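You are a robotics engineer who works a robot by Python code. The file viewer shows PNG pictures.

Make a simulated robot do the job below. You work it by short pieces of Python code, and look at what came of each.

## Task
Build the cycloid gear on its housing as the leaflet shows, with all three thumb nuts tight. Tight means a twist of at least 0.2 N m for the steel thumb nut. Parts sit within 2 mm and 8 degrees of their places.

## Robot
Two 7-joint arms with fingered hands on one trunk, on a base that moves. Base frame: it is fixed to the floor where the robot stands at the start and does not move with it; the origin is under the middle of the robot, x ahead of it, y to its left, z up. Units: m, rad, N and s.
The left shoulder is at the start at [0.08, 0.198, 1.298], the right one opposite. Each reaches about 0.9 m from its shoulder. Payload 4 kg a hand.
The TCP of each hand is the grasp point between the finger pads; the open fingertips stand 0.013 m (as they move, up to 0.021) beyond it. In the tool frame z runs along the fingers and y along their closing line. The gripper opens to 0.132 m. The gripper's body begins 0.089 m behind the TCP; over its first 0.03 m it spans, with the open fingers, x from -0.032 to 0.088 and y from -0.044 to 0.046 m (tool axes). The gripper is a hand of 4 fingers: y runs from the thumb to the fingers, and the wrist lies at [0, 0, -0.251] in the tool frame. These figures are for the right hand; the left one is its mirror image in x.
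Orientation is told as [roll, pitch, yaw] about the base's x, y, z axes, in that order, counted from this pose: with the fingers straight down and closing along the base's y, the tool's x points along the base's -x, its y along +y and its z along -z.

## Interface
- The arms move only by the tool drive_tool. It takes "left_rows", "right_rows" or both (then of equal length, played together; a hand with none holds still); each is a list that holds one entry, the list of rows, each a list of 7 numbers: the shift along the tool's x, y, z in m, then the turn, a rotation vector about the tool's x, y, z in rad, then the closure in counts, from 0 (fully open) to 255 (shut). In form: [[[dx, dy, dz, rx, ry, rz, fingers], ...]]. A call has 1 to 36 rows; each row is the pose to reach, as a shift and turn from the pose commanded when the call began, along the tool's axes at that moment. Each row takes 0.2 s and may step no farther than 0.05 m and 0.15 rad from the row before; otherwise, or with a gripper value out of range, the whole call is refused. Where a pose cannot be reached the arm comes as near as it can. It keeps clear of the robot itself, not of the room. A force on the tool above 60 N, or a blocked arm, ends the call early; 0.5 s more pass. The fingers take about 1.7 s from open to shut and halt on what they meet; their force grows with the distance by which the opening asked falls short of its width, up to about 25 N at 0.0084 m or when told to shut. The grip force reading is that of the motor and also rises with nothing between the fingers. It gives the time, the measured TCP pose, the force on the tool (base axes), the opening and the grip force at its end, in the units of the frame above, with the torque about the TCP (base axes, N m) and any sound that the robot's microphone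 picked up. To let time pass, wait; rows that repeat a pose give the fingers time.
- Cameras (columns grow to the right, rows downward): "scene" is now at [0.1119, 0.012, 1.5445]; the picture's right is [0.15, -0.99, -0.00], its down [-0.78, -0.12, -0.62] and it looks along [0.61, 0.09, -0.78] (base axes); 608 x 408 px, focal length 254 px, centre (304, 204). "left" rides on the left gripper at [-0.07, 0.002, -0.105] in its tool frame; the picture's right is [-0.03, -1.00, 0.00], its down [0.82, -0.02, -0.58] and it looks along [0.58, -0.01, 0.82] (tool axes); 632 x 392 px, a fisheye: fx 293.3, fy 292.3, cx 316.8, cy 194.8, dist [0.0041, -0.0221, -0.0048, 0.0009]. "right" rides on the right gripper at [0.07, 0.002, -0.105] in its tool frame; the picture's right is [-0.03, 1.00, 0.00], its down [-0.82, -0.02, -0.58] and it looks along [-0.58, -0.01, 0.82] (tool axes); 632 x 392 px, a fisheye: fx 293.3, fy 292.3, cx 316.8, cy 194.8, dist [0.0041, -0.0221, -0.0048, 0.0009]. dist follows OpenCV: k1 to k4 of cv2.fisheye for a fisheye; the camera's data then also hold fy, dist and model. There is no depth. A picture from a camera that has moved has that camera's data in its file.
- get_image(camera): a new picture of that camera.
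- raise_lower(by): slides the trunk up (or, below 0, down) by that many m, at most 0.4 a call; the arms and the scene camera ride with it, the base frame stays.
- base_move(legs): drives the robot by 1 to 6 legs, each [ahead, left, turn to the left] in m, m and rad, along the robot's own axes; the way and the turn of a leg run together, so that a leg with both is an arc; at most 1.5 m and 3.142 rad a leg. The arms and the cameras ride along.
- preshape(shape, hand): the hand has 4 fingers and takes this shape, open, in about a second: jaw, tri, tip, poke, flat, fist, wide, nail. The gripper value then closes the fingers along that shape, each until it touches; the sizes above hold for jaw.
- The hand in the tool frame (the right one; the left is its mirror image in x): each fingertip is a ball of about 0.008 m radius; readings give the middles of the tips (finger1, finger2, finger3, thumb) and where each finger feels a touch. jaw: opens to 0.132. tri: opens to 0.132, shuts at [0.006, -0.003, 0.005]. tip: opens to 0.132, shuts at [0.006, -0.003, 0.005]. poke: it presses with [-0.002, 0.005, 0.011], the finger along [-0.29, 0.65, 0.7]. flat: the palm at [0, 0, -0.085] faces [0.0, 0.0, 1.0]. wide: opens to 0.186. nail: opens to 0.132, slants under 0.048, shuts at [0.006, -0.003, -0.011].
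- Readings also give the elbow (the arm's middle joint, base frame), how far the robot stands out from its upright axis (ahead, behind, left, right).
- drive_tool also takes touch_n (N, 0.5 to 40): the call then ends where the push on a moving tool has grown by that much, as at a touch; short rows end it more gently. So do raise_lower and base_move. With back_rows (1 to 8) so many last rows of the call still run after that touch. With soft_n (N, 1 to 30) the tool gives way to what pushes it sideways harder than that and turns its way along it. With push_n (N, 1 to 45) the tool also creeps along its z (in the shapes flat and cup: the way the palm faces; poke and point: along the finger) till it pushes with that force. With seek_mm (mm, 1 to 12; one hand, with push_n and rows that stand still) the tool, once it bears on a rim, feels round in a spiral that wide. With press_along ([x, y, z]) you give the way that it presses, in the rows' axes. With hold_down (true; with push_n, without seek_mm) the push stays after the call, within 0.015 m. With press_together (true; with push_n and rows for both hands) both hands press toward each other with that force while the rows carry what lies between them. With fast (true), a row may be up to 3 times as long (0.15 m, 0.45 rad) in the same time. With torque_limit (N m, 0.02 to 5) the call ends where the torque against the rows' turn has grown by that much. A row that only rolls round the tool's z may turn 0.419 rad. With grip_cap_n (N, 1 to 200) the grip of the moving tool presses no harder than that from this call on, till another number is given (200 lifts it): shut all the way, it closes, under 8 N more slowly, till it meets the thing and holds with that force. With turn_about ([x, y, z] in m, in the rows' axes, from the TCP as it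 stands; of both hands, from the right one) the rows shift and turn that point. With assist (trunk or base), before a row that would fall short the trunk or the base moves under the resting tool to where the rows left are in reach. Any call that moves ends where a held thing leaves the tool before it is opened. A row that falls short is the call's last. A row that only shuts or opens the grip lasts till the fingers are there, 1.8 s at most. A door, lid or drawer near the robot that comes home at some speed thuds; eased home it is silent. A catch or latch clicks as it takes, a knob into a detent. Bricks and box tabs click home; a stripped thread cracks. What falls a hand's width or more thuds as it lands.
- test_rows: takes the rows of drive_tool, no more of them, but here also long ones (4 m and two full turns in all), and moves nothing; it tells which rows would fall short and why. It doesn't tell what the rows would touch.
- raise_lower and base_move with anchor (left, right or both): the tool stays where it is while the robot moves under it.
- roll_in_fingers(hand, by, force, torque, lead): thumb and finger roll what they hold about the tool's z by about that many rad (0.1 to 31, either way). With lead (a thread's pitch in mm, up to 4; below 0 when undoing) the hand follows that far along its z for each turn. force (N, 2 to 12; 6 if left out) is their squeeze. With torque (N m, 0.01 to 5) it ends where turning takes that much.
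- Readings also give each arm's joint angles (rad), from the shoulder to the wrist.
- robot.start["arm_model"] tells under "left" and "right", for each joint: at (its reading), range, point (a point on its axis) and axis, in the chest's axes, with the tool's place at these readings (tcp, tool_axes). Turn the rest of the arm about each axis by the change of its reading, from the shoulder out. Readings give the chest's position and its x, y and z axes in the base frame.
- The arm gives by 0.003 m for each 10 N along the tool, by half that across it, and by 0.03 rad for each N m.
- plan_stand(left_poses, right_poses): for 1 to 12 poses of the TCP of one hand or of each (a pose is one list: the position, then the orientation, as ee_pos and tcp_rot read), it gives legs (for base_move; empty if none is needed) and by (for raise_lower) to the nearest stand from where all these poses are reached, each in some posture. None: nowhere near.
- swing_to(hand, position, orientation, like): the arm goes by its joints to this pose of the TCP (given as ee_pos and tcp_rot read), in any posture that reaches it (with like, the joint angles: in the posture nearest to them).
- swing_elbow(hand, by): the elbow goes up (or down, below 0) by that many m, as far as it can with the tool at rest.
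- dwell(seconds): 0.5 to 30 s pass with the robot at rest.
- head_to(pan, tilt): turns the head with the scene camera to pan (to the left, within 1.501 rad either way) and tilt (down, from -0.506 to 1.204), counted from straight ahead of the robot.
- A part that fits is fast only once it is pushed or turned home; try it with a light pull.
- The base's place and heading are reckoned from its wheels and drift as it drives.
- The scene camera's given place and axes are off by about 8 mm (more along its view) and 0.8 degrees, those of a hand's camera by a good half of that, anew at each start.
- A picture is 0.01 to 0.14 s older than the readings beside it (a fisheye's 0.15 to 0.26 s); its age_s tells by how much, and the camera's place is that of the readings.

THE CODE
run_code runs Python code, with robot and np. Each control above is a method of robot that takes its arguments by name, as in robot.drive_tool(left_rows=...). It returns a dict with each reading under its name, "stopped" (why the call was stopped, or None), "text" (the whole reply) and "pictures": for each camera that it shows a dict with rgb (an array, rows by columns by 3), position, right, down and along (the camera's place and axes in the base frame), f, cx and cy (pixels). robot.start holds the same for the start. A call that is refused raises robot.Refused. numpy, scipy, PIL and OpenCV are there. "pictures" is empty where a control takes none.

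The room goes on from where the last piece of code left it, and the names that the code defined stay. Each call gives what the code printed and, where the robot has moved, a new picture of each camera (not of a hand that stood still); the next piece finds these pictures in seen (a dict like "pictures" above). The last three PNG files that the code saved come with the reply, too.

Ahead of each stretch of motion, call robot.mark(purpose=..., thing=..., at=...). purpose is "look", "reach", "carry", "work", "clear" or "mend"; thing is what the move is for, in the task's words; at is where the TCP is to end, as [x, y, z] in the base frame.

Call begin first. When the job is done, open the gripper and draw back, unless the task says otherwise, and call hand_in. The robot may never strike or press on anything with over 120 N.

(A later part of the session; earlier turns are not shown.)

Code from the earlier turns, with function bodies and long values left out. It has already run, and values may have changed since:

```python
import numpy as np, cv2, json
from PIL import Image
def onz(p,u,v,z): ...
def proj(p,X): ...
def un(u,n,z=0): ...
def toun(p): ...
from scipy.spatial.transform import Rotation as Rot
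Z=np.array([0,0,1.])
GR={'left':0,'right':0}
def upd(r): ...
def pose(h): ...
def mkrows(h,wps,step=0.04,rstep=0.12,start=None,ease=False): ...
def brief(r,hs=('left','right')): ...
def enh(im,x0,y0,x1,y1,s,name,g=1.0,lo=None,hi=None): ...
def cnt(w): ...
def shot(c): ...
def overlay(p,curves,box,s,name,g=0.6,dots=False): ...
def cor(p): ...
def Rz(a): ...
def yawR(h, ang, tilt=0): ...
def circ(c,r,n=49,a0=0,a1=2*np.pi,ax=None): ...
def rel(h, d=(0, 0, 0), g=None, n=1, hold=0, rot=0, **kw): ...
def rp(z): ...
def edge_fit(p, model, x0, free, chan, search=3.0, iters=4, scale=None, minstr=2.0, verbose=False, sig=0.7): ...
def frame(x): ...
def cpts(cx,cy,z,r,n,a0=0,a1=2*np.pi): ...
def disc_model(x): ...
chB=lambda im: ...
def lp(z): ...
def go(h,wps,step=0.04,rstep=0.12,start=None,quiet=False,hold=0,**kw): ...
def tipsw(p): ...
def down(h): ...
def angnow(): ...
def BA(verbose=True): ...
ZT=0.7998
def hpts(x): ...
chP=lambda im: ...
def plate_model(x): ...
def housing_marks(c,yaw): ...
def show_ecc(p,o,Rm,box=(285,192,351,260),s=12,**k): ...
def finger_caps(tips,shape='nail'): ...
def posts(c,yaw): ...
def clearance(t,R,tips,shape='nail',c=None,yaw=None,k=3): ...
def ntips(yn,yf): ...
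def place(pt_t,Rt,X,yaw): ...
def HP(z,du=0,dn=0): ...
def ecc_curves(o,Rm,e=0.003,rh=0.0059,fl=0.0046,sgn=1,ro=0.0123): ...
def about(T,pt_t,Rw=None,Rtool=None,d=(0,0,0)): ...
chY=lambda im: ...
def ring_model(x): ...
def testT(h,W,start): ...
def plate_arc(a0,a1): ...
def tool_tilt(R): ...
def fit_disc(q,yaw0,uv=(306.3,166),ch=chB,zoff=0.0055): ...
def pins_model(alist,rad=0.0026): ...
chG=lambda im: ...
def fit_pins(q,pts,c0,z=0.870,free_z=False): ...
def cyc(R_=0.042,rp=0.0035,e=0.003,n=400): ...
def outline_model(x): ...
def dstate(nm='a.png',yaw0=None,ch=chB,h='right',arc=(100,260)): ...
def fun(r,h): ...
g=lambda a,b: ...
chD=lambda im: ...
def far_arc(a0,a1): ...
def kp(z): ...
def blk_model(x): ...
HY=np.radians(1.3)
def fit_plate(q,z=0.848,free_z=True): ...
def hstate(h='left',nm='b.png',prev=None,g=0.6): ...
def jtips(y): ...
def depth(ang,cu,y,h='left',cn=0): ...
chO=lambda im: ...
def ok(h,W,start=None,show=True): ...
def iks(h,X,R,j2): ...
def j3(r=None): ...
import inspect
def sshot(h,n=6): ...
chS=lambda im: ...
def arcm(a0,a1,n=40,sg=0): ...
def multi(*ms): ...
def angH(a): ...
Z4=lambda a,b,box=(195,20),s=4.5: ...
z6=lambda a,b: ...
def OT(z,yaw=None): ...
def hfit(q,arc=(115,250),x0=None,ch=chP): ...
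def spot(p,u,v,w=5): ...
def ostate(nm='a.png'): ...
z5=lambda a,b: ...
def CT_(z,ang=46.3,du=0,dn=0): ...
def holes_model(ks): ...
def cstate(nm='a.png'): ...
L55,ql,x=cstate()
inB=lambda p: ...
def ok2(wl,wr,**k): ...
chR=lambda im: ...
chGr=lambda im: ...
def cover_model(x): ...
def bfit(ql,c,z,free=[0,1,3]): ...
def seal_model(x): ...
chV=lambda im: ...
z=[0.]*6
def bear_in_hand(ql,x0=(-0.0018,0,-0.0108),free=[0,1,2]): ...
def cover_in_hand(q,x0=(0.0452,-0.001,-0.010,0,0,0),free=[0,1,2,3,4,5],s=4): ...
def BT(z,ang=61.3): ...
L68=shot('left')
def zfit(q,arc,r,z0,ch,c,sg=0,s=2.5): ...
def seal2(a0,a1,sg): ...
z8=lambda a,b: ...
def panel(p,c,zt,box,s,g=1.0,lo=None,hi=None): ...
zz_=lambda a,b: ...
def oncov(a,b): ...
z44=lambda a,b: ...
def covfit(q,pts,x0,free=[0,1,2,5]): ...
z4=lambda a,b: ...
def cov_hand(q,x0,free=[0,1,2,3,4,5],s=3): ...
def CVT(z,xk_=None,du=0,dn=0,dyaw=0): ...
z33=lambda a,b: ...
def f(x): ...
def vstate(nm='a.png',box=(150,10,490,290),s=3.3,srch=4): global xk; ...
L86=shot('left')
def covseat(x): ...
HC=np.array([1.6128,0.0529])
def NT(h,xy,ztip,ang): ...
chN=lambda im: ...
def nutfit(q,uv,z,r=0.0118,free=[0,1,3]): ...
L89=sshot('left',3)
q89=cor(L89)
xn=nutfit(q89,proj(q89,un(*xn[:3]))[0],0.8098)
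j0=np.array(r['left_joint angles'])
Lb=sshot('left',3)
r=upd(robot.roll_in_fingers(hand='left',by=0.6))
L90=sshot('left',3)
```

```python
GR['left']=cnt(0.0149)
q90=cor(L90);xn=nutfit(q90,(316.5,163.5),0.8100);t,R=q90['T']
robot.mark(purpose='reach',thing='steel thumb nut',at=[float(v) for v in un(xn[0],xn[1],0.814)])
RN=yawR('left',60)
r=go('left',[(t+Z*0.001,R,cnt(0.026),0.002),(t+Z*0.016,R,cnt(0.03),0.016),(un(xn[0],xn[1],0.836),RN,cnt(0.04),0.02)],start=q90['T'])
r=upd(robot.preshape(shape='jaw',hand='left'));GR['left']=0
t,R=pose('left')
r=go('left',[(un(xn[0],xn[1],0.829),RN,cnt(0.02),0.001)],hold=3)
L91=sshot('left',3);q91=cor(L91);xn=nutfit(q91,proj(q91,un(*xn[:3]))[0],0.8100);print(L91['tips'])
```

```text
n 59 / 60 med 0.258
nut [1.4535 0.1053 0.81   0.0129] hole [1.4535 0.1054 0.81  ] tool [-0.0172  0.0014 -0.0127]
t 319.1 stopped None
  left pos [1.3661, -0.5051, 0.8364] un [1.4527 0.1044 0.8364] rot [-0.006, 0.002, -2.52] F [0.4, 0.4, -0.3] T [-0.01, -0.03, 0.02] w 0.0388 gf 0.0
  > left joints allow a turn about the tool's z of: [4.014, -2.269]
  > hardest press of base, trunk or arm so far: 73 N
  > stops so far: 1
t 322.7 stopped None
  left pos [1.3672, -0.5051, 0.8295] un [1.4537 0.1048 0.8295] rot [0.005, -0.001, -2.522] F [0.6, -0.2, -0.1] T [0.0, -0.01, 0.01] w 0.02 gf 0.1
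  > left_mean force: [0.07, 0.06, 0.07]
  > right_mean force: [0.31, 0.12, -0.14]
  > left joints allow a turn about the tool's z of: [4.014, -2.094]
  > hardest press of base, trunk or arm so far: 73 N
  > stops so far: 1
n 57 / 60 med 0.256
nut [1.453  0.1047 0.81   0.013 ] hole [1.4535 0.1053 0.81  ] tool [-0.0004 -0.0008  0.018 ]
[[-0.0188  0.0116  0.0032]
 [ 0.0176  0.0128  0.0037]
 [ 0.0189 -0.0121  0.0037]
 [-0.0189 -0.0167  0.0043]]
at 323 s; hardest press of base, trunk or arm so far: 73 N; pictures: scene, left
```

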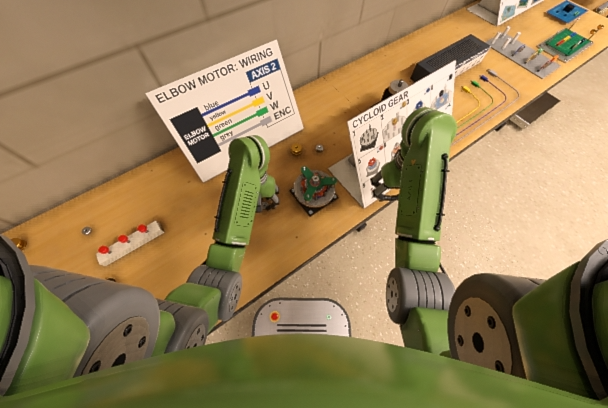

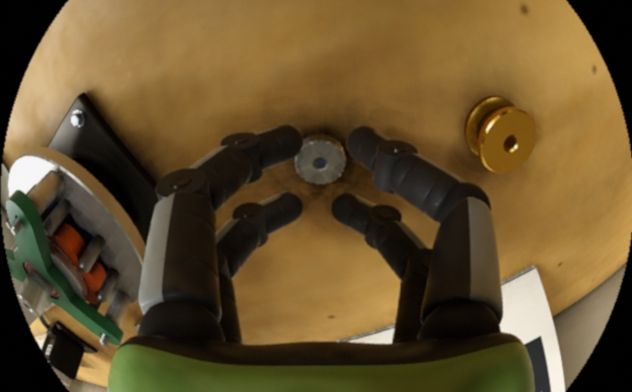

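```python
print(r['left_fingertips'],r['left_width'],r['left_shape'])
p=shot('left');print(p['tips'],toun(p['tcp'][0]));q=cor(p)
cur=[]
for X in tipsw(q):
    d=X-q['position'];d/=np.linalg.norm(d);e1=np.cross(d,Z);e1/=np.linalg.norm(e1);e2=np.cross(d,e1);cur.append(proj(q,circ(X,0.008,33,ax=(e1,e2))))
overlay(q,cur,(235,100,405,250),6.5,'a.png',0.6,dots=True)
```

```text
[[-0.0188, 0.0116, 0.0032], [0.0176, 0.0128, 0.0037], [0.0189, -0.0121, 0.0037], [-0.0189, -0.0167, 0.0043]] 0.02 jaw
[[-0.0188  0.0116  0.0032]
 [ 0.0176  0.0128  0.0037]
 [ 0.0189 -0.0121  0.0037]
 [-0.0189 -0.0167  0.0043]] [1.4537 0.1048 0.8295]
at 323 s; hardest press of base, trunk or arm so far: 73 N; pictures: a.png
```

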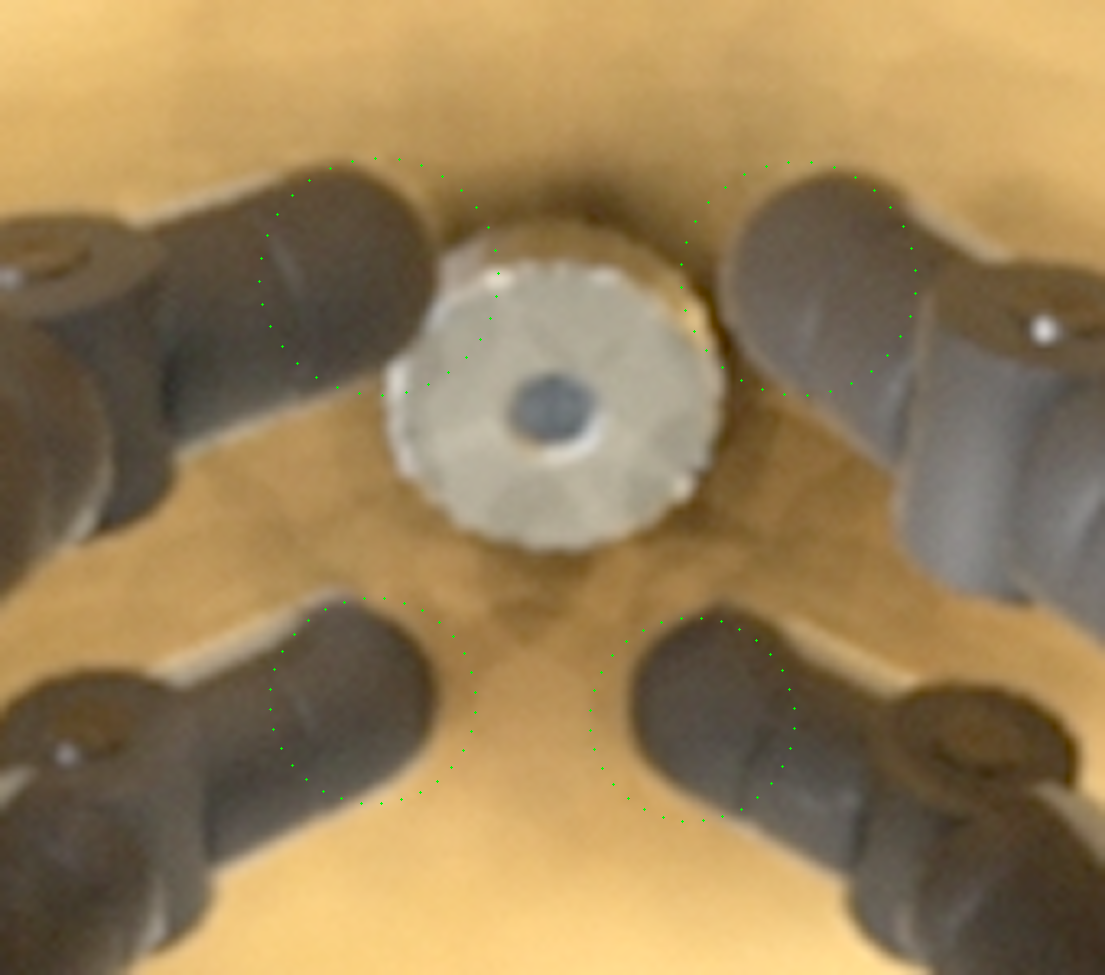

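```python
r=upd(robot.dwell(seconds=0.5));print(r['left_fingertips'],r['left_width'],r['left_grip_force'],GR)
```

```text
[[-0.0178, 0.018, 0.0051], [0.0171, 0.0178, 0.0048], [0.0185, -0.0163, 0.0057], [-0.0197, -0.0178, 0.0048]] 0.0204 0.1 {'left': 216.0, 'right': 255.0}
at 323 s; hardest press of base, trunk or arm so far: 73 N; pictures: scene
```

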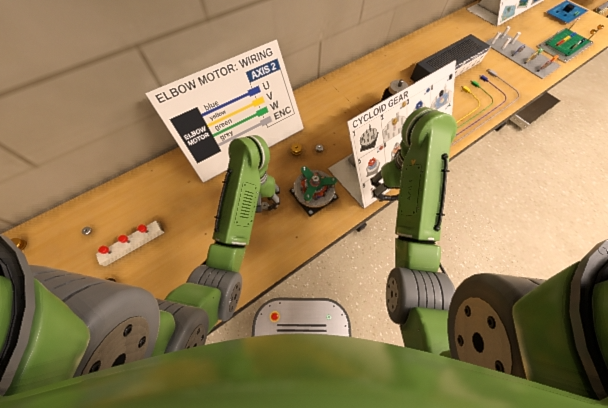

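```python
r=rel('left',(-0.0006,0.0003,-0.013),n=3)
r=upd(robot.drive_tool(left_rows=[[z+[GR['left']]]*3],push_n=4));brief(r,('left',))
r=upd(robot.drive_tool(left_rows=[[z+[255.]]*7],push_n=4,grip_cap_n=10));GR['left']=255.;brief(r,('left',));print(r['left_fingertips'])
L92=sshot('left',3);q92=cor(L92);xn=nutfit(q92,proj(q92,un(*xn[:3]))[0],0.8100);enh(L92['rgb'],235,100,405,250,6.5,'a.png',0.6)
```

```text
t 324.0 stopped None
  left pos [1.3662, -0.5039, 0.8166] un [1.4523 0.1055 0.8166] rot [0.003, -0.001, -2.522] F [-0.6, 0.9, -0.2] T [-0.03, 0.02, 0.0] w 0.0204 gf 0.0
  > left joints allow a turn about the tool's z of: [4.014, -2.094]
  > hardest press of base, trunk or arm so far: 73 N
  > stops so far: 1
t 325.0 stopped None
  left pos [1.3675, -0.5052, 0.814] un [1.4541 0.1048 0.814 ] rot [0.007, 0.001, -2.522] F [-0.9, -1.2, 5.2] T [-0.01, -0.03, -0.01] w 0.0212 gf 0.0
  > left_mean force: [-0.4, -0.11, 2.78]
  > left_touch: [[-0.0197, 0.0152, 0.0141], [0.0185, 0.0172, 0.014], [0.0189, -0.0167, 0.014], -]
  > right_mean force: [-0.06, -0.07, -0.04]
  > left joints allow a turn about the tool's z of: [4.014, -2.094]
  > hardest press of base, trunk or arm so far: 73 N
  > stops so far: 1
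t 326.7 stopped None
  left pos [1.3672, -0.505, 0.8138] un [1.4537 0.1049 0.8138] rot [0.007, 0.001, -2.522] F [0.9, -0.8, 4.1] T [0.0, 0.02, -0.04] w 0.0001 gf 9.4
  > left_mean force: [0.09, -0.61, 4.19]
  > right_mean force: [-0.01, -0.05, 0.02]
  > left joints allow a turn about the tool's z of: [4.014, -2.094]
  > hardest press of base, trunk or arm so far: 73 N
  > stops so far: 1
[[-0.0176, 0.0058, 0.0055], [0.019, 0.0058, 0.0049], [0.0171, -0.0056, 0.005], [-0.0186, -0.005, 0.0048]]
n 43 / 60 med 0.226
nut [1.4537 0.1055 0.81   0.0129] hole [1.453  0.1047 0.81  ] tool [0.0006 0.0003 0.0035]
at 327 s; hardest press of base, trunk or arm so far: 73 N; pictures: scene, left, a.png
```

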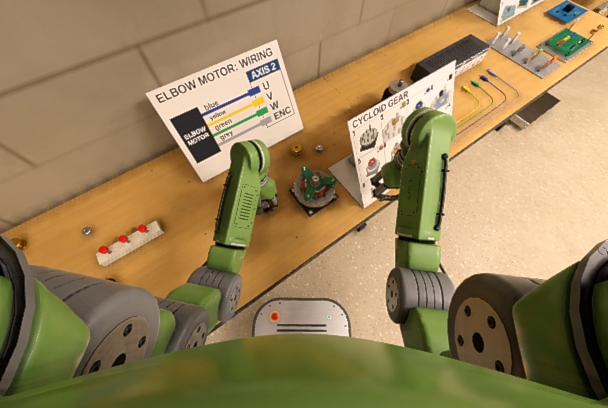

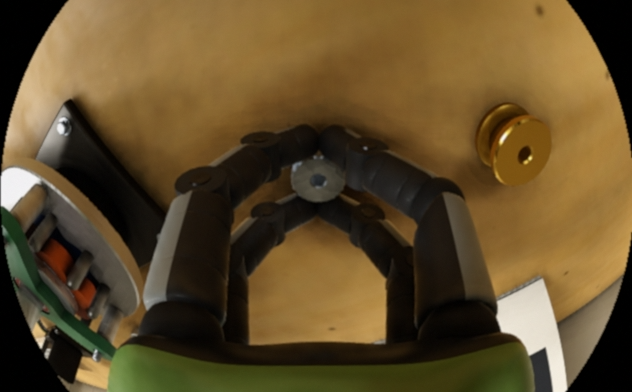

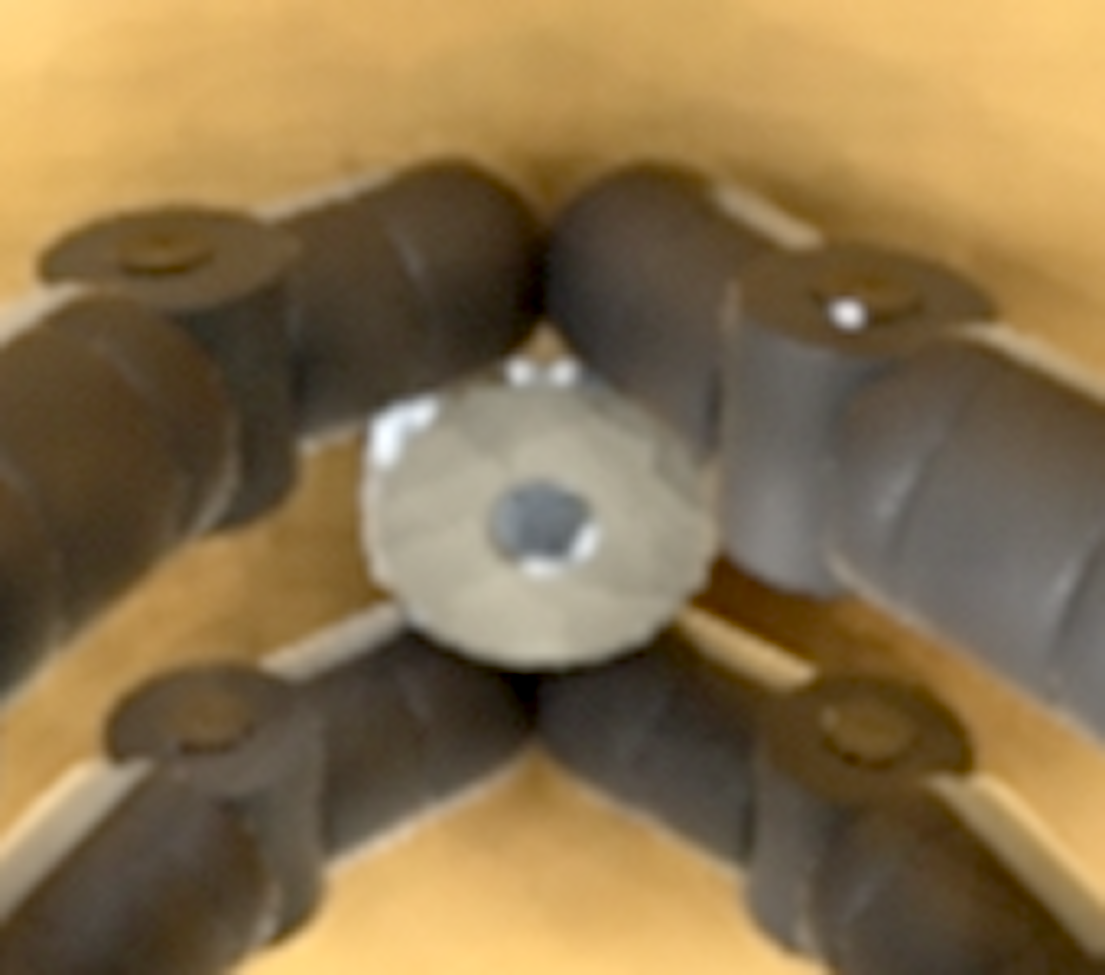

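```python
def nut_hand(q,x0=(0.0005,0.0003,0.0035),free=[0,1,2],s=2.5,arcs=((50,130),(230,310),(-25,25))):
    t,R=q['T']
    def m(x):
        A=[cpts(0,0,0,0.0129,20,np.radians(a),np.radians(b)) for a,b in arcs]
        P=np.vstack([a[0] for a in A]);Q=np.vstack([a[1] for a in A]);o=t+R@np.array(x[:3]);return o+P@R.T,o+Q@R.T,np.zeros(len(P))
    x,E=edge_fit(q,m,x0,free,lambda im:im.mean(2)+chN(im),search=s,scale=[1e-3]*3,verbose=True)
    print('nut in hand',(x*1000).round(2),'centre px',proj(q,t+R@x)[0].round(2));return x,m
xa,m=nut_hand(q92)
robot.mark(purpose='carry',thing='steel thumb nut',at=[float(v) for v in HP(0.905,-0.048,-0.029)])
r=rel('left',(0,0,0.016),n=4,hold=3)
L93=sshot('left',3);q93=cor(L93);xa,m=nut_hand(q93,xa)
Image.fromarray(np.hstack([enh(L92['rgb'],275,135,360,225,6,None,0.7),enh(L93['rgb'],275,135,360,225,6,None,0.7)])).save('a.png')
```

```text
n 52 / 60 med 0.165
nut in hand [0.4  0.33 3.22] centre px [317.57 179.56]
t 328.2 stopped None
  left pos [1.366, -0.5057, 0.8288] un [1.4529 0.1038 0.8288] rot [0.005, -0.001, -2.522] F [0.1, 0.2, -1.4] T [0.02, 0.01, -0.02] w 0.0001 gf 9.8
  > left_mean force: [0.02, -0.1, -0.55]
  > right_mean force: [-0.09, 0.06, -0.15]
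  > left joints allow a turn about the tool's z of: [4.014, -2.094]
  > hardest press of base, trunk or arm so far: 73 N
  > stops so far: 1
n 51 / 60 med 0.247
nut in hand [-1.1   0.28  0.81] centre px [317.8  179.62]
at 328 s; hardest press of base, trunk or arm so far: 73 N; pictures: scene, left, a.png
```

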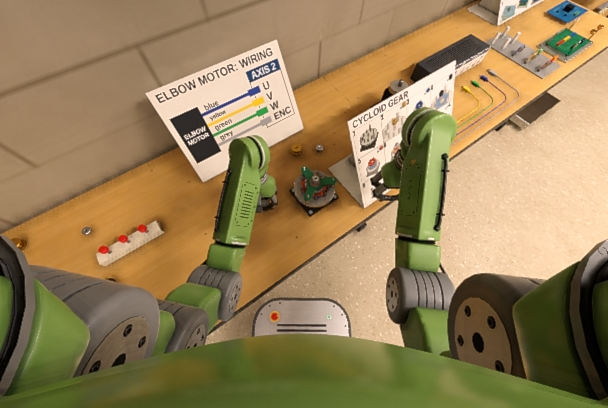

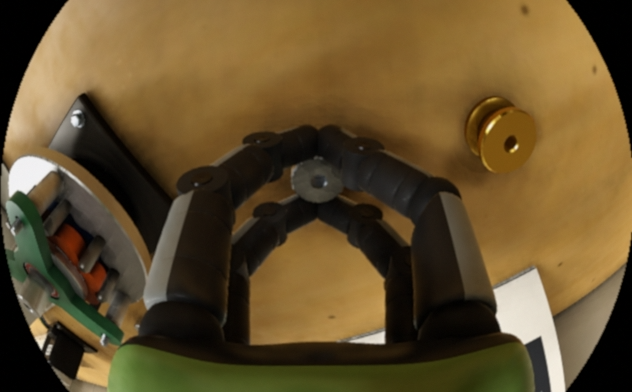

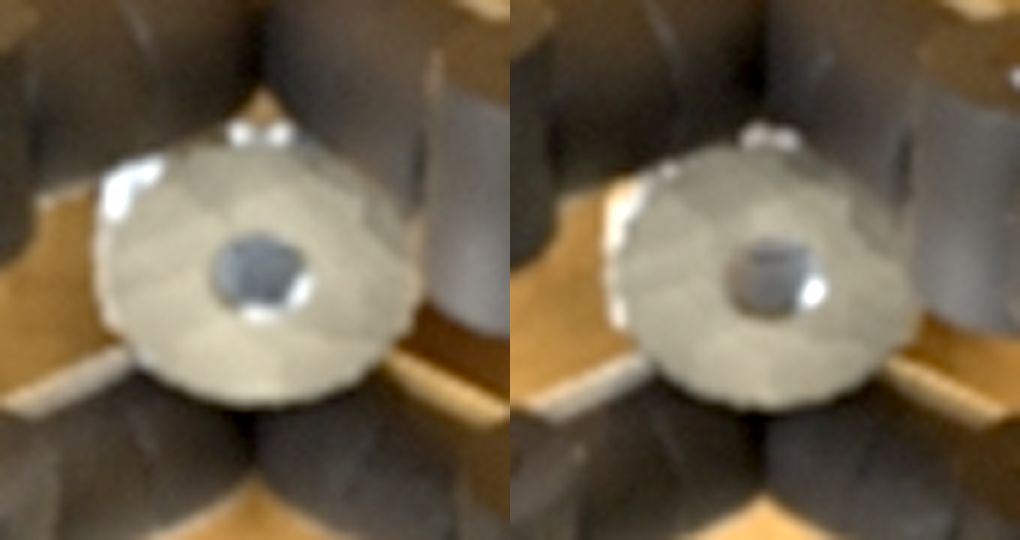

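```python
STUD={211:np.array([1.5649,0.0242]),91:np.array([1.6112,0.1083]),331:np.array([1.6616,0.0268])}
def testroll(h,xy,a0,a1,zt=0.90):
    W=[(un(1.50,0.09,0.915),yawR(h,(a0+angof(h))/2),None),(un(*xy,0.915),yawR(h,a0),None),(un(*xy,zt),yawR(h,a0),None)]
    rows=mkrows(h,W,0.15,0.3);n0=len(rows);t0,R0_=pose(h)
    for a in np.linspace(a0,a1,int(abs(a1-a0)/20)+1)[1:]:
        rows.append([float(v) for v in list(R0_.T@(un(*xy,zt)-t0))+list(Rot.from_matrix(R0_.T@yawR(h,a)).as_rotvec())]+[255.])
    print(n0,len(rows),robot.test_rows(**{h+'_rows':[rows]})['text'].split('\n')[0][:400])
def angof(h):
    R=pose(h)[1];v=toun(R[:,0])*(1 if h=='left' else -1);return np.degrees(np.arctan2(v[1],v[0]))
print(angof('left'))
for k in (211,91,331):
    print(k);testroll('left',STUD[k],140,-110)
q=cor(L86);print([toun(onz(q,*uv,zz)) for uv,zz in (((183,155),ZT+0.002),((181,60),ZT+0.002),((120,148),ZT+0.002),((105,50),ZT+0.002))])
Image.fromarray(cv2.resize(L68['rgb'],None,fx=1.8,fy=1.8,interpolation=cv2.INTER_CUBIC)).save('a.png')
Image.fromarray(cv2.resize(L55['rgb'],None,fx=1.8,fy=1.8,interpolation=cv2.INTER_CUBIC)).save('b.png')
```

```text
59.9000440680064
211
7 19 every row is in reach
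91
7 19 every row is in reach
331
7 19 every row is in reach
[array([1.7287, 0.1103, 0.8018]), array([1.7174, 0.0315, 0.8018]), array([1.7991, 0.1049, 0.8018]), array([1.7931, 0.0126, 0.8018])]
at 328 s; hardest press of base, trunk or arm so far: 73 N; pictures: scene, a.png, b.png
```

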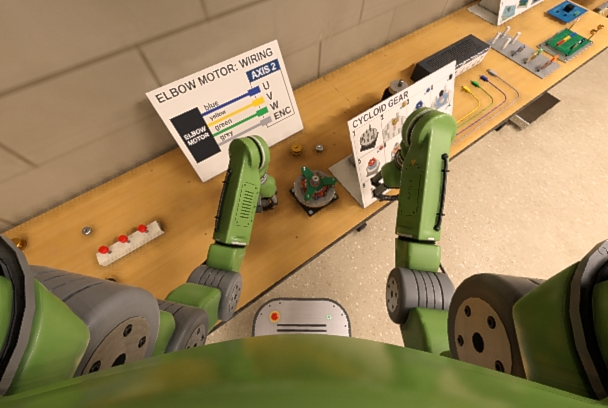

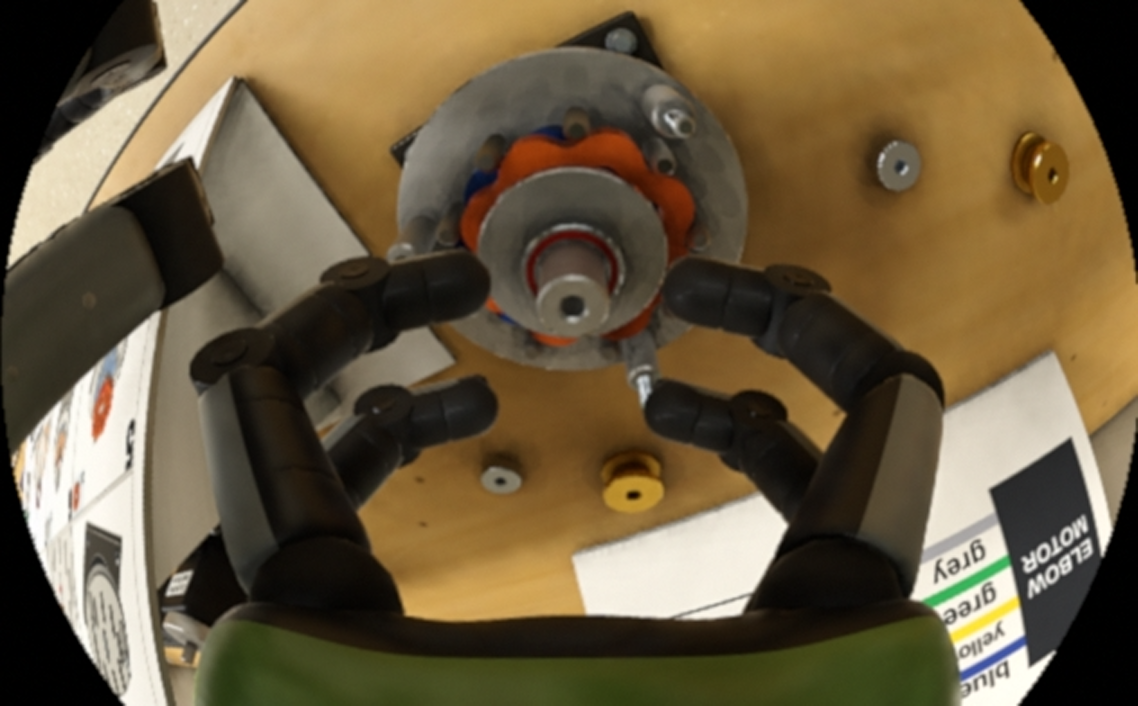

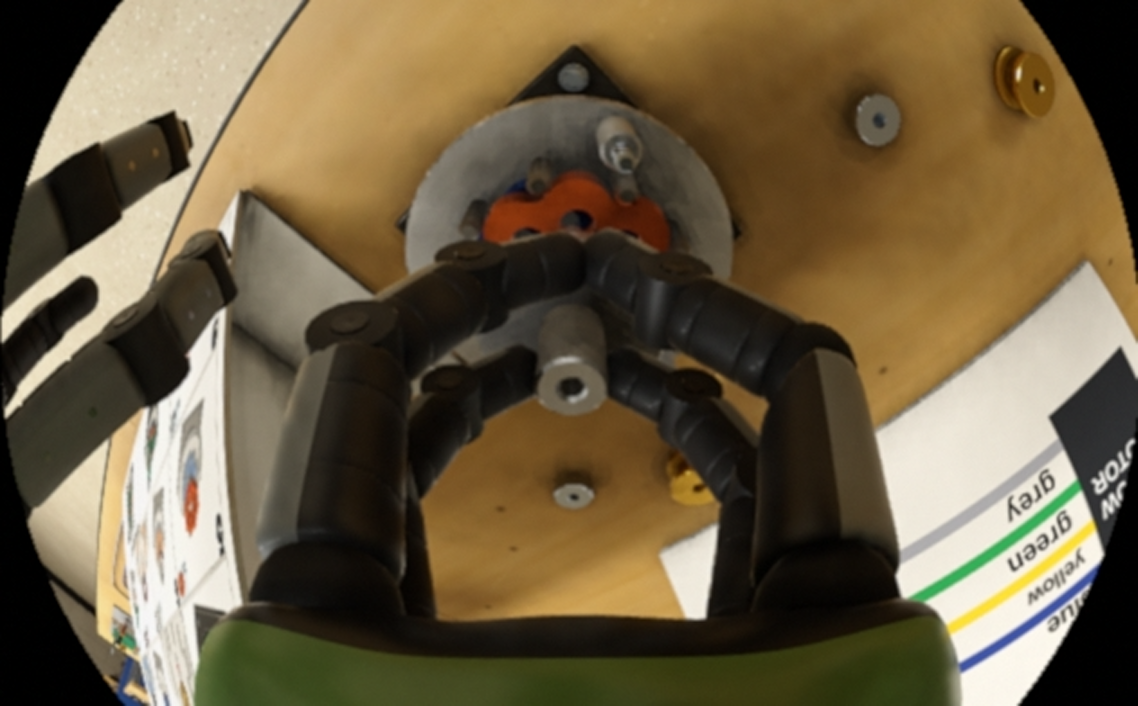

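```python
NJ=np.array([0.0003,0.0003,0.0135])  # underside centre of the nut in the tool frame
def ST_(k,zb,ang):
    R=yawR('left',ang);return un(*STUD[k],zb)-R@NJ,R
W=[(un(1.465,0.095,0.875),yawR('left',78),None),(un(1.505,0.066,0.912),yawR('left',100),None),(*ST_(211,0.903,128),None),(*ST_(211,0.8945,130),None,0.005)]
if ok('left',W,q93['T']):
    r=go('left',W,start=q93['T'],hold=2);j3()
    def nstate(k,nm='a.png',arc=None):
        p=sshot('left',3);q=cor(p);t,R=q['T']
        cur=[proj(q,c) for c in housing_marks(HC,HY)]+[proj(q,circ(HP(0.9035),0.0092)),proj(q,circ(HP(0.883),0.013)),proj(q,circ(t+R@(NJ+[0,0,-0.0103]),0.0129))]
        overlay(q,cur,(130,20,500,300),3,nm,dots=True);return p,q
    L94,q94=nstate(211)
```

```text
12 every row is in reach
t 331.5 stopped None
  left pos [1.4356, -0.624, 0.9077] un [1.5652 0.0248 0.9077] rot [0.007, -0.001, -1.3] F [-0.1, 0.8, 1.3] T [0.0, 0.01, -0.02] w 0.0001 gf 9.7
  > left_mean force: [-0.03, 0.05, -0.65]
  > right_mean force: [-0.47, -0.13, -0.05]
  > left joints allow a turn about the tool's z of: [5.585, -0.873]
  > hardest press of base, trunk or arm so far: 73 N
  > stops so far: 1
  left [-0.517, 0.024, 0.656, 1.388, 1.855, 2.85, 2.103] j3 at [ 0.083  0.196 -0.168]
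  right [0.11, -0.483, 1.269, 1.239, 1.963, 2.737, 0.234] j3 at [ 0.002 -0.189 -0.149]
at 332 s; hardest press of base, trunk or arm so far: 73 N; pictures: scene, left, a.png
```

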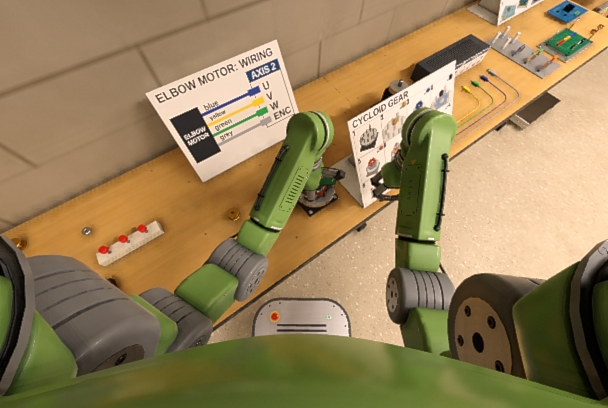

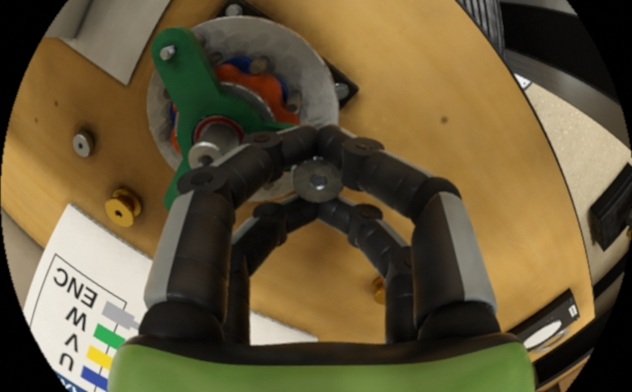

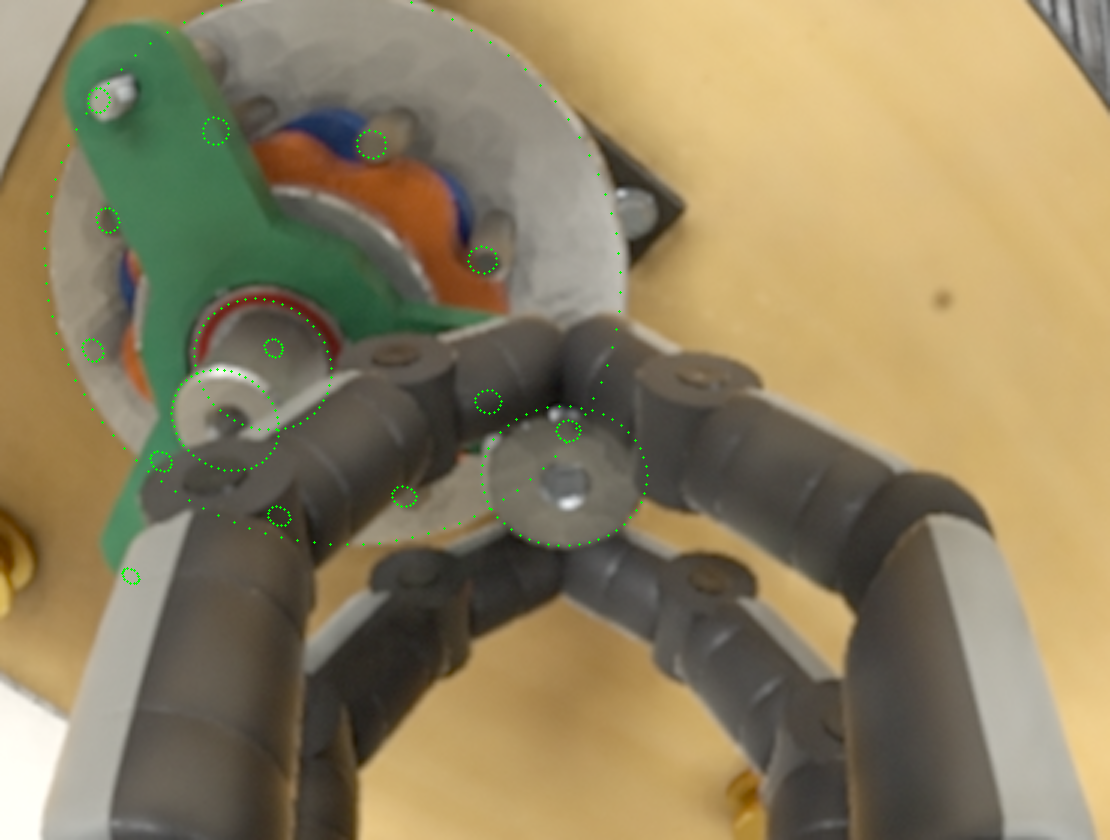

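```python
def hloc(q,arcs,s=5):
    x,E=edge_fit(q,multi(*[arcm(a,b,max(8,int((b-a)/2))) for a,b in arcs]),[HC[0],HC[1],0.848,0.0656],[0,1],chP,search=s,scale=[1e-3]*4)
    x,E=edge_fit(q,multi(*[arcm(a,b,max(8,int((b-a)/2))) for a,b in arcs]),x,[0,1],chP,search=2,scale=[1e-3]*4,verbose=True);return x
def studxy(c,k): a=HY+np.radians(k-1);return np.array(c[:2])+0.056*np.array([np.cos(a),np.sin(a)])
x=hloc(q94,[(235,320),(350,430)]);t,R=q94['T']
z3=lambda a,b:np.array(Z4(a,b,(130,20),3))
print(x,'s331 seen',toun(onz(q94,*z3(105,103),0.8905)),'model',studxy(x,331),'shaft',toun(onz(q94,*z3(226,420),0.9035)))
xp=fit_pins(q94,{280:z3(375,143),240:z3(484,258),0:z3(107,219),40:z3(92,349)},x[:2],z=0.872)
xa,m=nut_hand(q94,(0.0003,0.0003,0.003),free=[0,1])
print('nut bottom',toun(t+R@(xa+[0,0,0.0103])),'stud',studxy(x,211),studxy(xp,211))
```

```text
n 74 / 82 med 0.128
[1.6114 0.0518 0.848  0.0656] s331 seen [1.6602 0.026  0.8905] model [1.6605 0.0249] shaft [1.6128 0.0524 0.9035]
pins [1.6128 0.0518 0.0208 0.0417] 1.19206129752045 [-0.51 -0.19  0.27  0.32  0.21 -0.23  0.08  0.09]
n 36 / 60 med 0.188
nut in hand [0.44 0.18 3.  ] centre px [317.89 179.89]
nut bottom [1.5653 0.0253 0.8944] stud [1.5636 0.0227] [1.565  0.0227]
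at 332 s; hardest press of base, trunk or arm so far: 73 N; pictures: none, as the robot has not moved
```

```python
HC=np.array([1.6121,0.0518])
r=rel('left',(-0.001,-0.0023,-0.0012),n=2,hold=2)
def noff(k,arcs):
    p=sshot('left',3);q=cor(p);t,R=q['T'];x=hloc(q,arcs);xa,m=nut_hand(q,(0.0003,0.0003,0.003),free=[0,1])
    X=toun(t+R@(xa+[0,0,0.0103]));print('housing',x[:2],'nut bottom',X,'off',((X[:2]-studxy(x,k))*1000).round(2));return p,q,x,X
L95,q95,x,X=noff(211,[(235,320),(350,430)])
```

```text
t 332.4 stopped None
  left pos [1.4332, -0.6264, 0.9072] un [1.564  0.0216 0.9072] rot [0.007, -0.001, -1.298] F [0.5, 0.5, 0.7] T [0.03, 0.0, -0.01] w 0.0001 gf 10.1
  > left_mean force: [0.23, 0.06, -0.33]
  > right_mean force: [0.13, 0.08, -0.01]
  > left joints allow a turn about the tool's z of: [5.585, -0.873]
  > hardest press of base, trunk or arm so far: 73 N
  > stops so far: 1
n 75 / 82 med 0.126
n 35 / 60 med 0.128
nut in hand [0.42 0.28 3.  ] centre px [317.69 179.85]
housing [1.6115 0.0509] nut bottom [1.5641 0.0222 0.8932] off [0.54 0.44]
at 332 s; hardest press of base, trunk or arm so far: 73 N; pictures: scene
```

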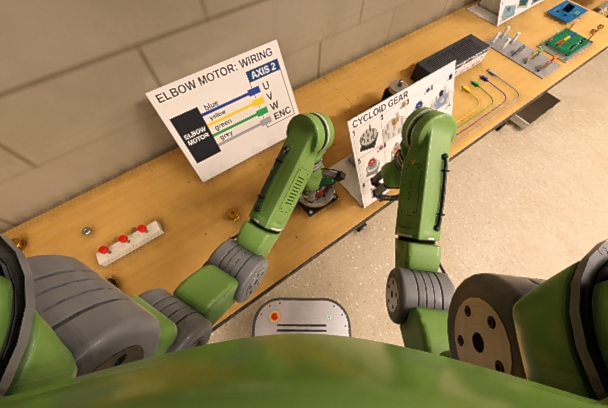

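```python
r=rel('left',(0,0,-0.008),n=8,touch_n=2)
r=upd(robot.dwell(seconds=0.5));fun(r,'left')
L96,q96,x,X=noff(211,[(235,320),(350,430)])
Image.fromarray(np.hstack([enh(L95['rgb'],275,135,360,225,6,None,0.7),enh(L96['rgb'],275,135,360,225,6,None,0.7)])).save('a.png')
```

```text
t 334.2 stopped stopped in row 6 (left hand): the force on the tool changed by as much as was asked; the commanded pose now lies on the row's line, as far along as the tool got
  left pos [1.433, -0.6251, 0.9029] un [1.5632 0.0227 0.9029] rot [0.007, -0.001, -1.298] F [0.3, -0.2, 0.2] T [0.0, 0.01, 0.0] w 0.0001 gf 9.7
  > left joints allow a turn about the tool's z of: [5.585, -0.873]
  > hardest press of base, trunk or arm so far: 73 N
  > stops so far: 1
  > stopped in row 6 (left hand): the force on the tool changed by as much as was asked; the commanded pose now lies on the row's line, as far along as the tool got
F un [-0.464   0.3935 -0.11  ] T un [ 0.0083 -0.0182  0.01  ]
n 73 / 82 med 0.14
n 40 / 60 med 0.28
nut in hand [0.57 0.37 3.  ] centre px [317.48 180.1 ]
housing [1.6111 0.051 ] nut bottom [1.5642 0.0229 0.8891] off [0.93 0.93]
at 335 s; hardest press of base, trunk or arm so far: 73 N; pictures: scene, left, a.png
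```

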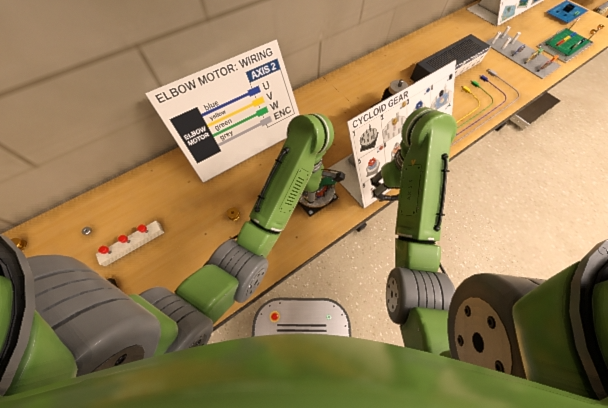

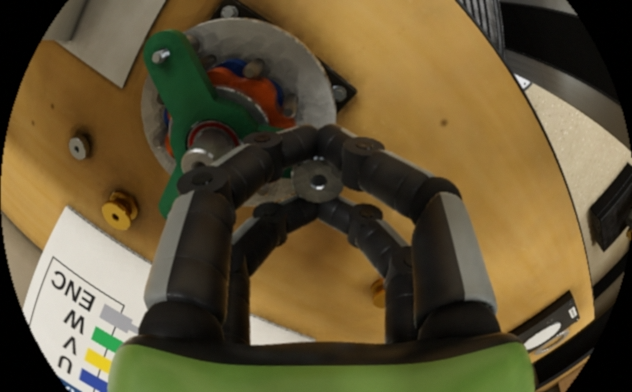

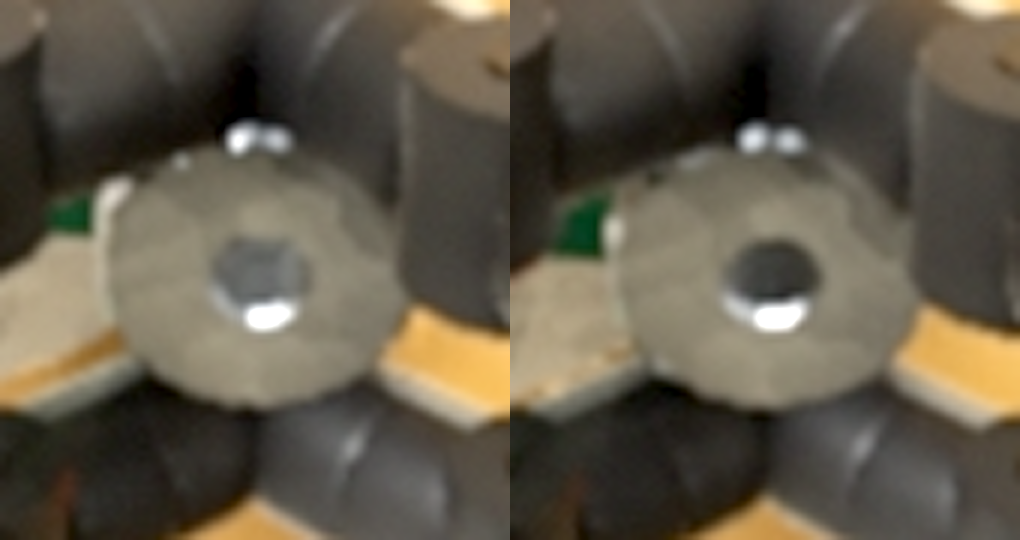

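```python
robot.mark(purpose='work',thing='steel thumb nut',at=[float(v) for v in un(*STUD[211],0.897)])
rows=[[0,0,0,0,0,0,255.]]+[[0,0,0,0,0,float(0.35*i),255.] for i in range(1,13)]+[[0,0,0,0,0,4.2,255.]]*2
r=upd(robot.drive_tool(left_rows=[rows],push_n=3,torque_limit=0.15));brief(r,('left',));fun(r,'left');print(angof('left'))
L97=sshot('left',3);q97=cor(L97);xa,m=nut_hand(q97,(0.0003,0.0003,0.003),free=[0,1]);print(toun(q97['T'][0]))
Image.fromarray(np.hstack([enh(L96['rgb'],275,135,360,225,6,None,0.7),enh(L97['rgb'],275,135,360,225,6,None,0.7)])).save('a.png')
```

```text
t 337.9 stopped None
  left pos [1.4344, -0.6254, 0.9009] un [1.5646 0.023  0.9009] rot [0.001, -0.003, 0.784] F [-1.8, 1.5, 2.3] T [-0.02, 0.03, 0.02] w 0.0001 gf 9.9
  > left_mean force: [-0.86, 1.52, 1.74]
  > right_mean force: [-0.38, 0.02, -0.03]
  > left joints allow a turn about the tool's z of: [1.396, -5.061]
  > hardest press of base, trunk or arm so far: 73 N
  > stops so far: 1
F un [-1.4111  1.029   1.74  ] T un [-0.0306  0.0191  0.02  ]
-110.68010886174348
n 46 / 60 med 0.282
nut in hand [ 2.35 -0.64  3.  ] centre px [319.52 183.33]
[1.5635 0.0228 0.9006]
at 338 s; hardest press of base, trunk or arm so far: 73 N; pictures: scene, left, a.png
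```

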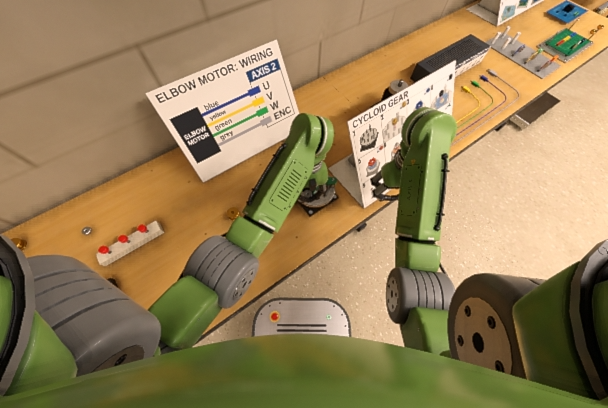

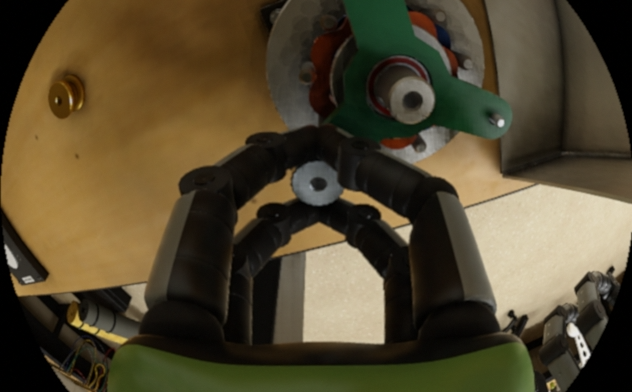

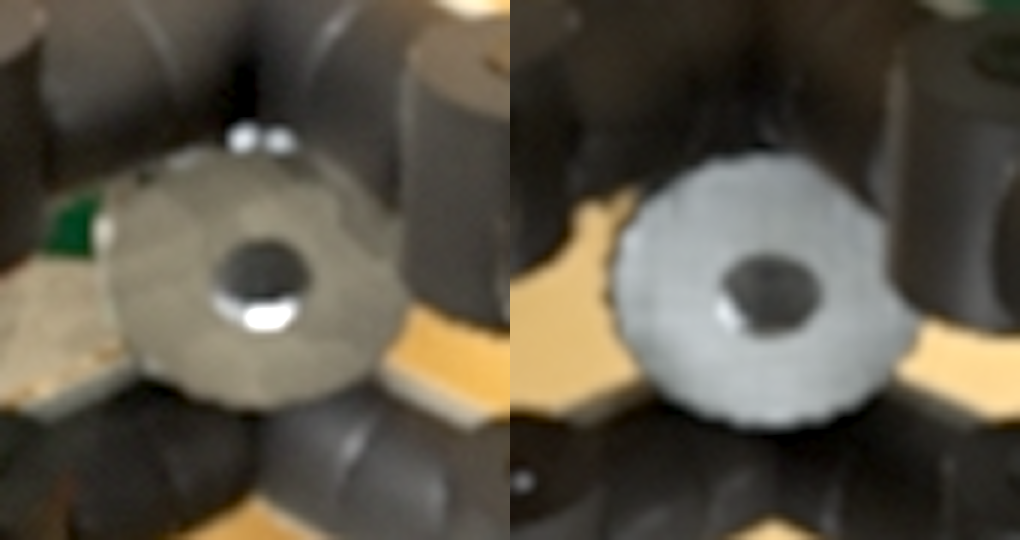

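```python
r=rel('left',(0,0,0.0028),n=2,hold=3);fun(r,'left')
L98=sshot('left',3);q98=cor(L98);xa,m=nut_hand(q98,(0.001,0.0,0.003),free=[0,1]);print(toun(q98['T'][0]))
Image.fromarray(np.hstack([enh(L97['rgb'],275,135,360,225,6,None,0.7),enh(L98['rgb'],275,135,360,225,6,None,0.7)])).save('a.png')
```

```text
t 339.3 stopped None
  left pos [1.433, -0.6265, 0.9008] un [1.5638 0.0214 0.9008] rot [0.001, -0.002, 0.789] F [-1.6, 1.9, -2.6] T [0.02, 0.01, 0.0] w 0.0001 gf 9.5
  > left_mean force: [-0.44, 1.48, -1.57]
  > right_mean force: [-0.08, -0.17, -0.03]
  > left joints allow a turn about the tool's z of: [1.396, -5.061]
  > hardest press of base, trunk or arm so far: 73 N
  > stops so far: 1
F un [-1.0121  1.166  -1.57  ] T un [0.0141 0.0174 0.    ]
n 42 / 60 med 0.258
nut in hand [ 1.69 -0.61  3.  ] centre px [319.5  182.15]
[1.564  0.0214 0.9006]
at 339 s; hardest press of base, trunk or arm so far: 73 N; pictures: scene, a.png
```

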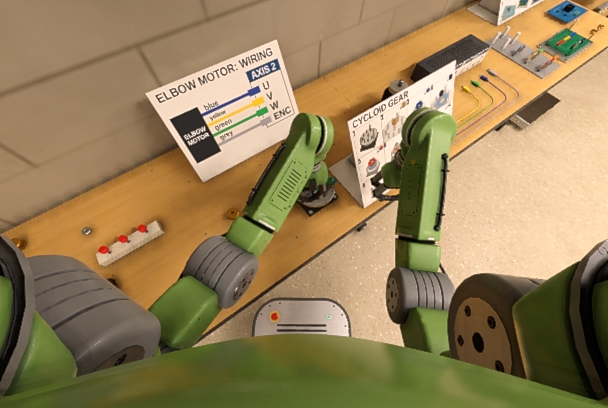

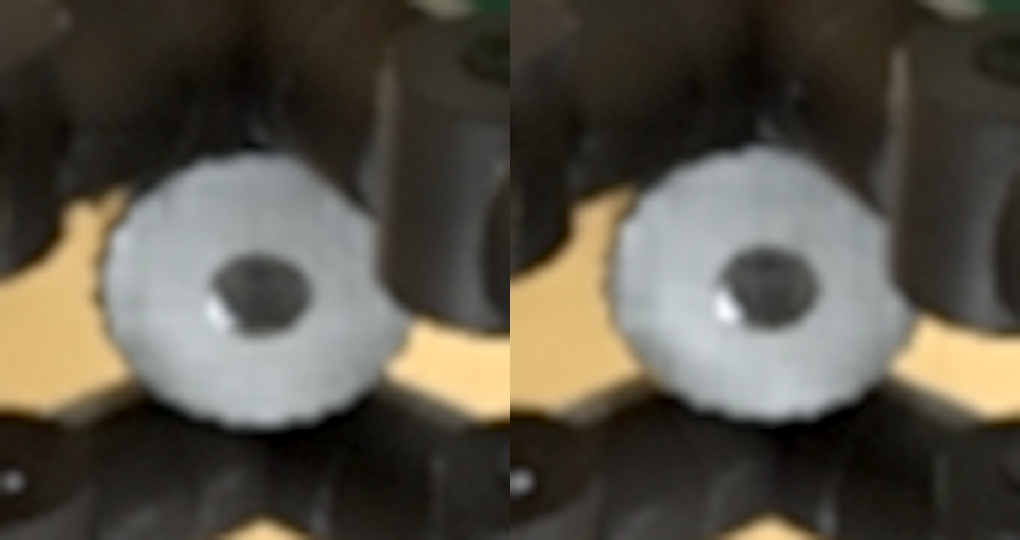

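```python
def cycle(back,fwd,d=(0,0,0),opening=0.018,tl=0.10,dry=False,h='left',cap=10):
    t,R=pose(h);v=[float(a) for a in R.T@un(*d)];go_=cnt(opening)
    nb=int(np.ceil(back/0.41));nf=int(np.ceil(fwd/0.41))
    rows=[[0,0,0,0,0,0,go_]]
    if np.linalg.norm(d)>0: rows+=[v+[0,0,0,go_]]
    rows+=[v+[0,0,float(-back*i/nb),go_] for i in range(1,nb+1)]
    rows+=[v+[0,0,float(-back),255.]]
    rows+=[v+[0,0,float(-back+fwd*i/nf),255.] for i in range(1,nf+1)]
    if dry: print(len(rows),robot.test_rows(**{h+'_rows':[rows]})['text'].split('\n')[0][:300]);return
    r=upd(robot.drive_tool(**{h+'_rows':[rows]},torque_limit=tl,grip_cap_n=cap));GR[h]=255.
    print('t',r['time'],r['stopped'],'| un',toun(r[h+'_ee_pos']),'ang',round(angof(h),1),'F',toun(r[h+'_force']).round(1),'T',r[h+'_ft_torque'],'w',r[h+'_width'],r[h+'_grip_force'])
    for l in r['text'].split('\n'):
        if 'sound' in l or 'leant' in l or 'click' in l or 'crack' in l: print('  >',l)
    return r
cycle(np.radians(260),np.radians(298),(-0.0004,0.0005,-0.001),dry=True)
r=cycle(np.radians(260),np.radians(298),(-0.0004,0.0005,-0.001))
L99=sshot('left',2);q99=cor(L99);xa,m=nut_hand(q99,(0.001,0.0,0.003),free=[0,1]);j3()
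```

```text
28 every row is in reach
t 347.0 None | un [1.5643 0.0234 0.9011] ang -148.6 F [ 1.5 -2.2 -0.5] T [0.03, 0.0, 0.0] w 0.0001 7.2
n 45 / 60 med 0.132
nut in hand [ 1.89 -0.92  3.  ] centre px [320.14 182.52]
  left [-0.52, -0.295, 1.41, 0.679, 2.332, 2.248, -2.279] j3 at [ 0.037  0.222 -0.161]
  right [0.11, -0.482, 1.269, 1.237, 1.963, 2.737, 0.234] j3 at [ 0.002 -0.189 -0.149]
at 347 s; hardest press of base, trunk or arm so far: 73 N; pictures: scene, left
```

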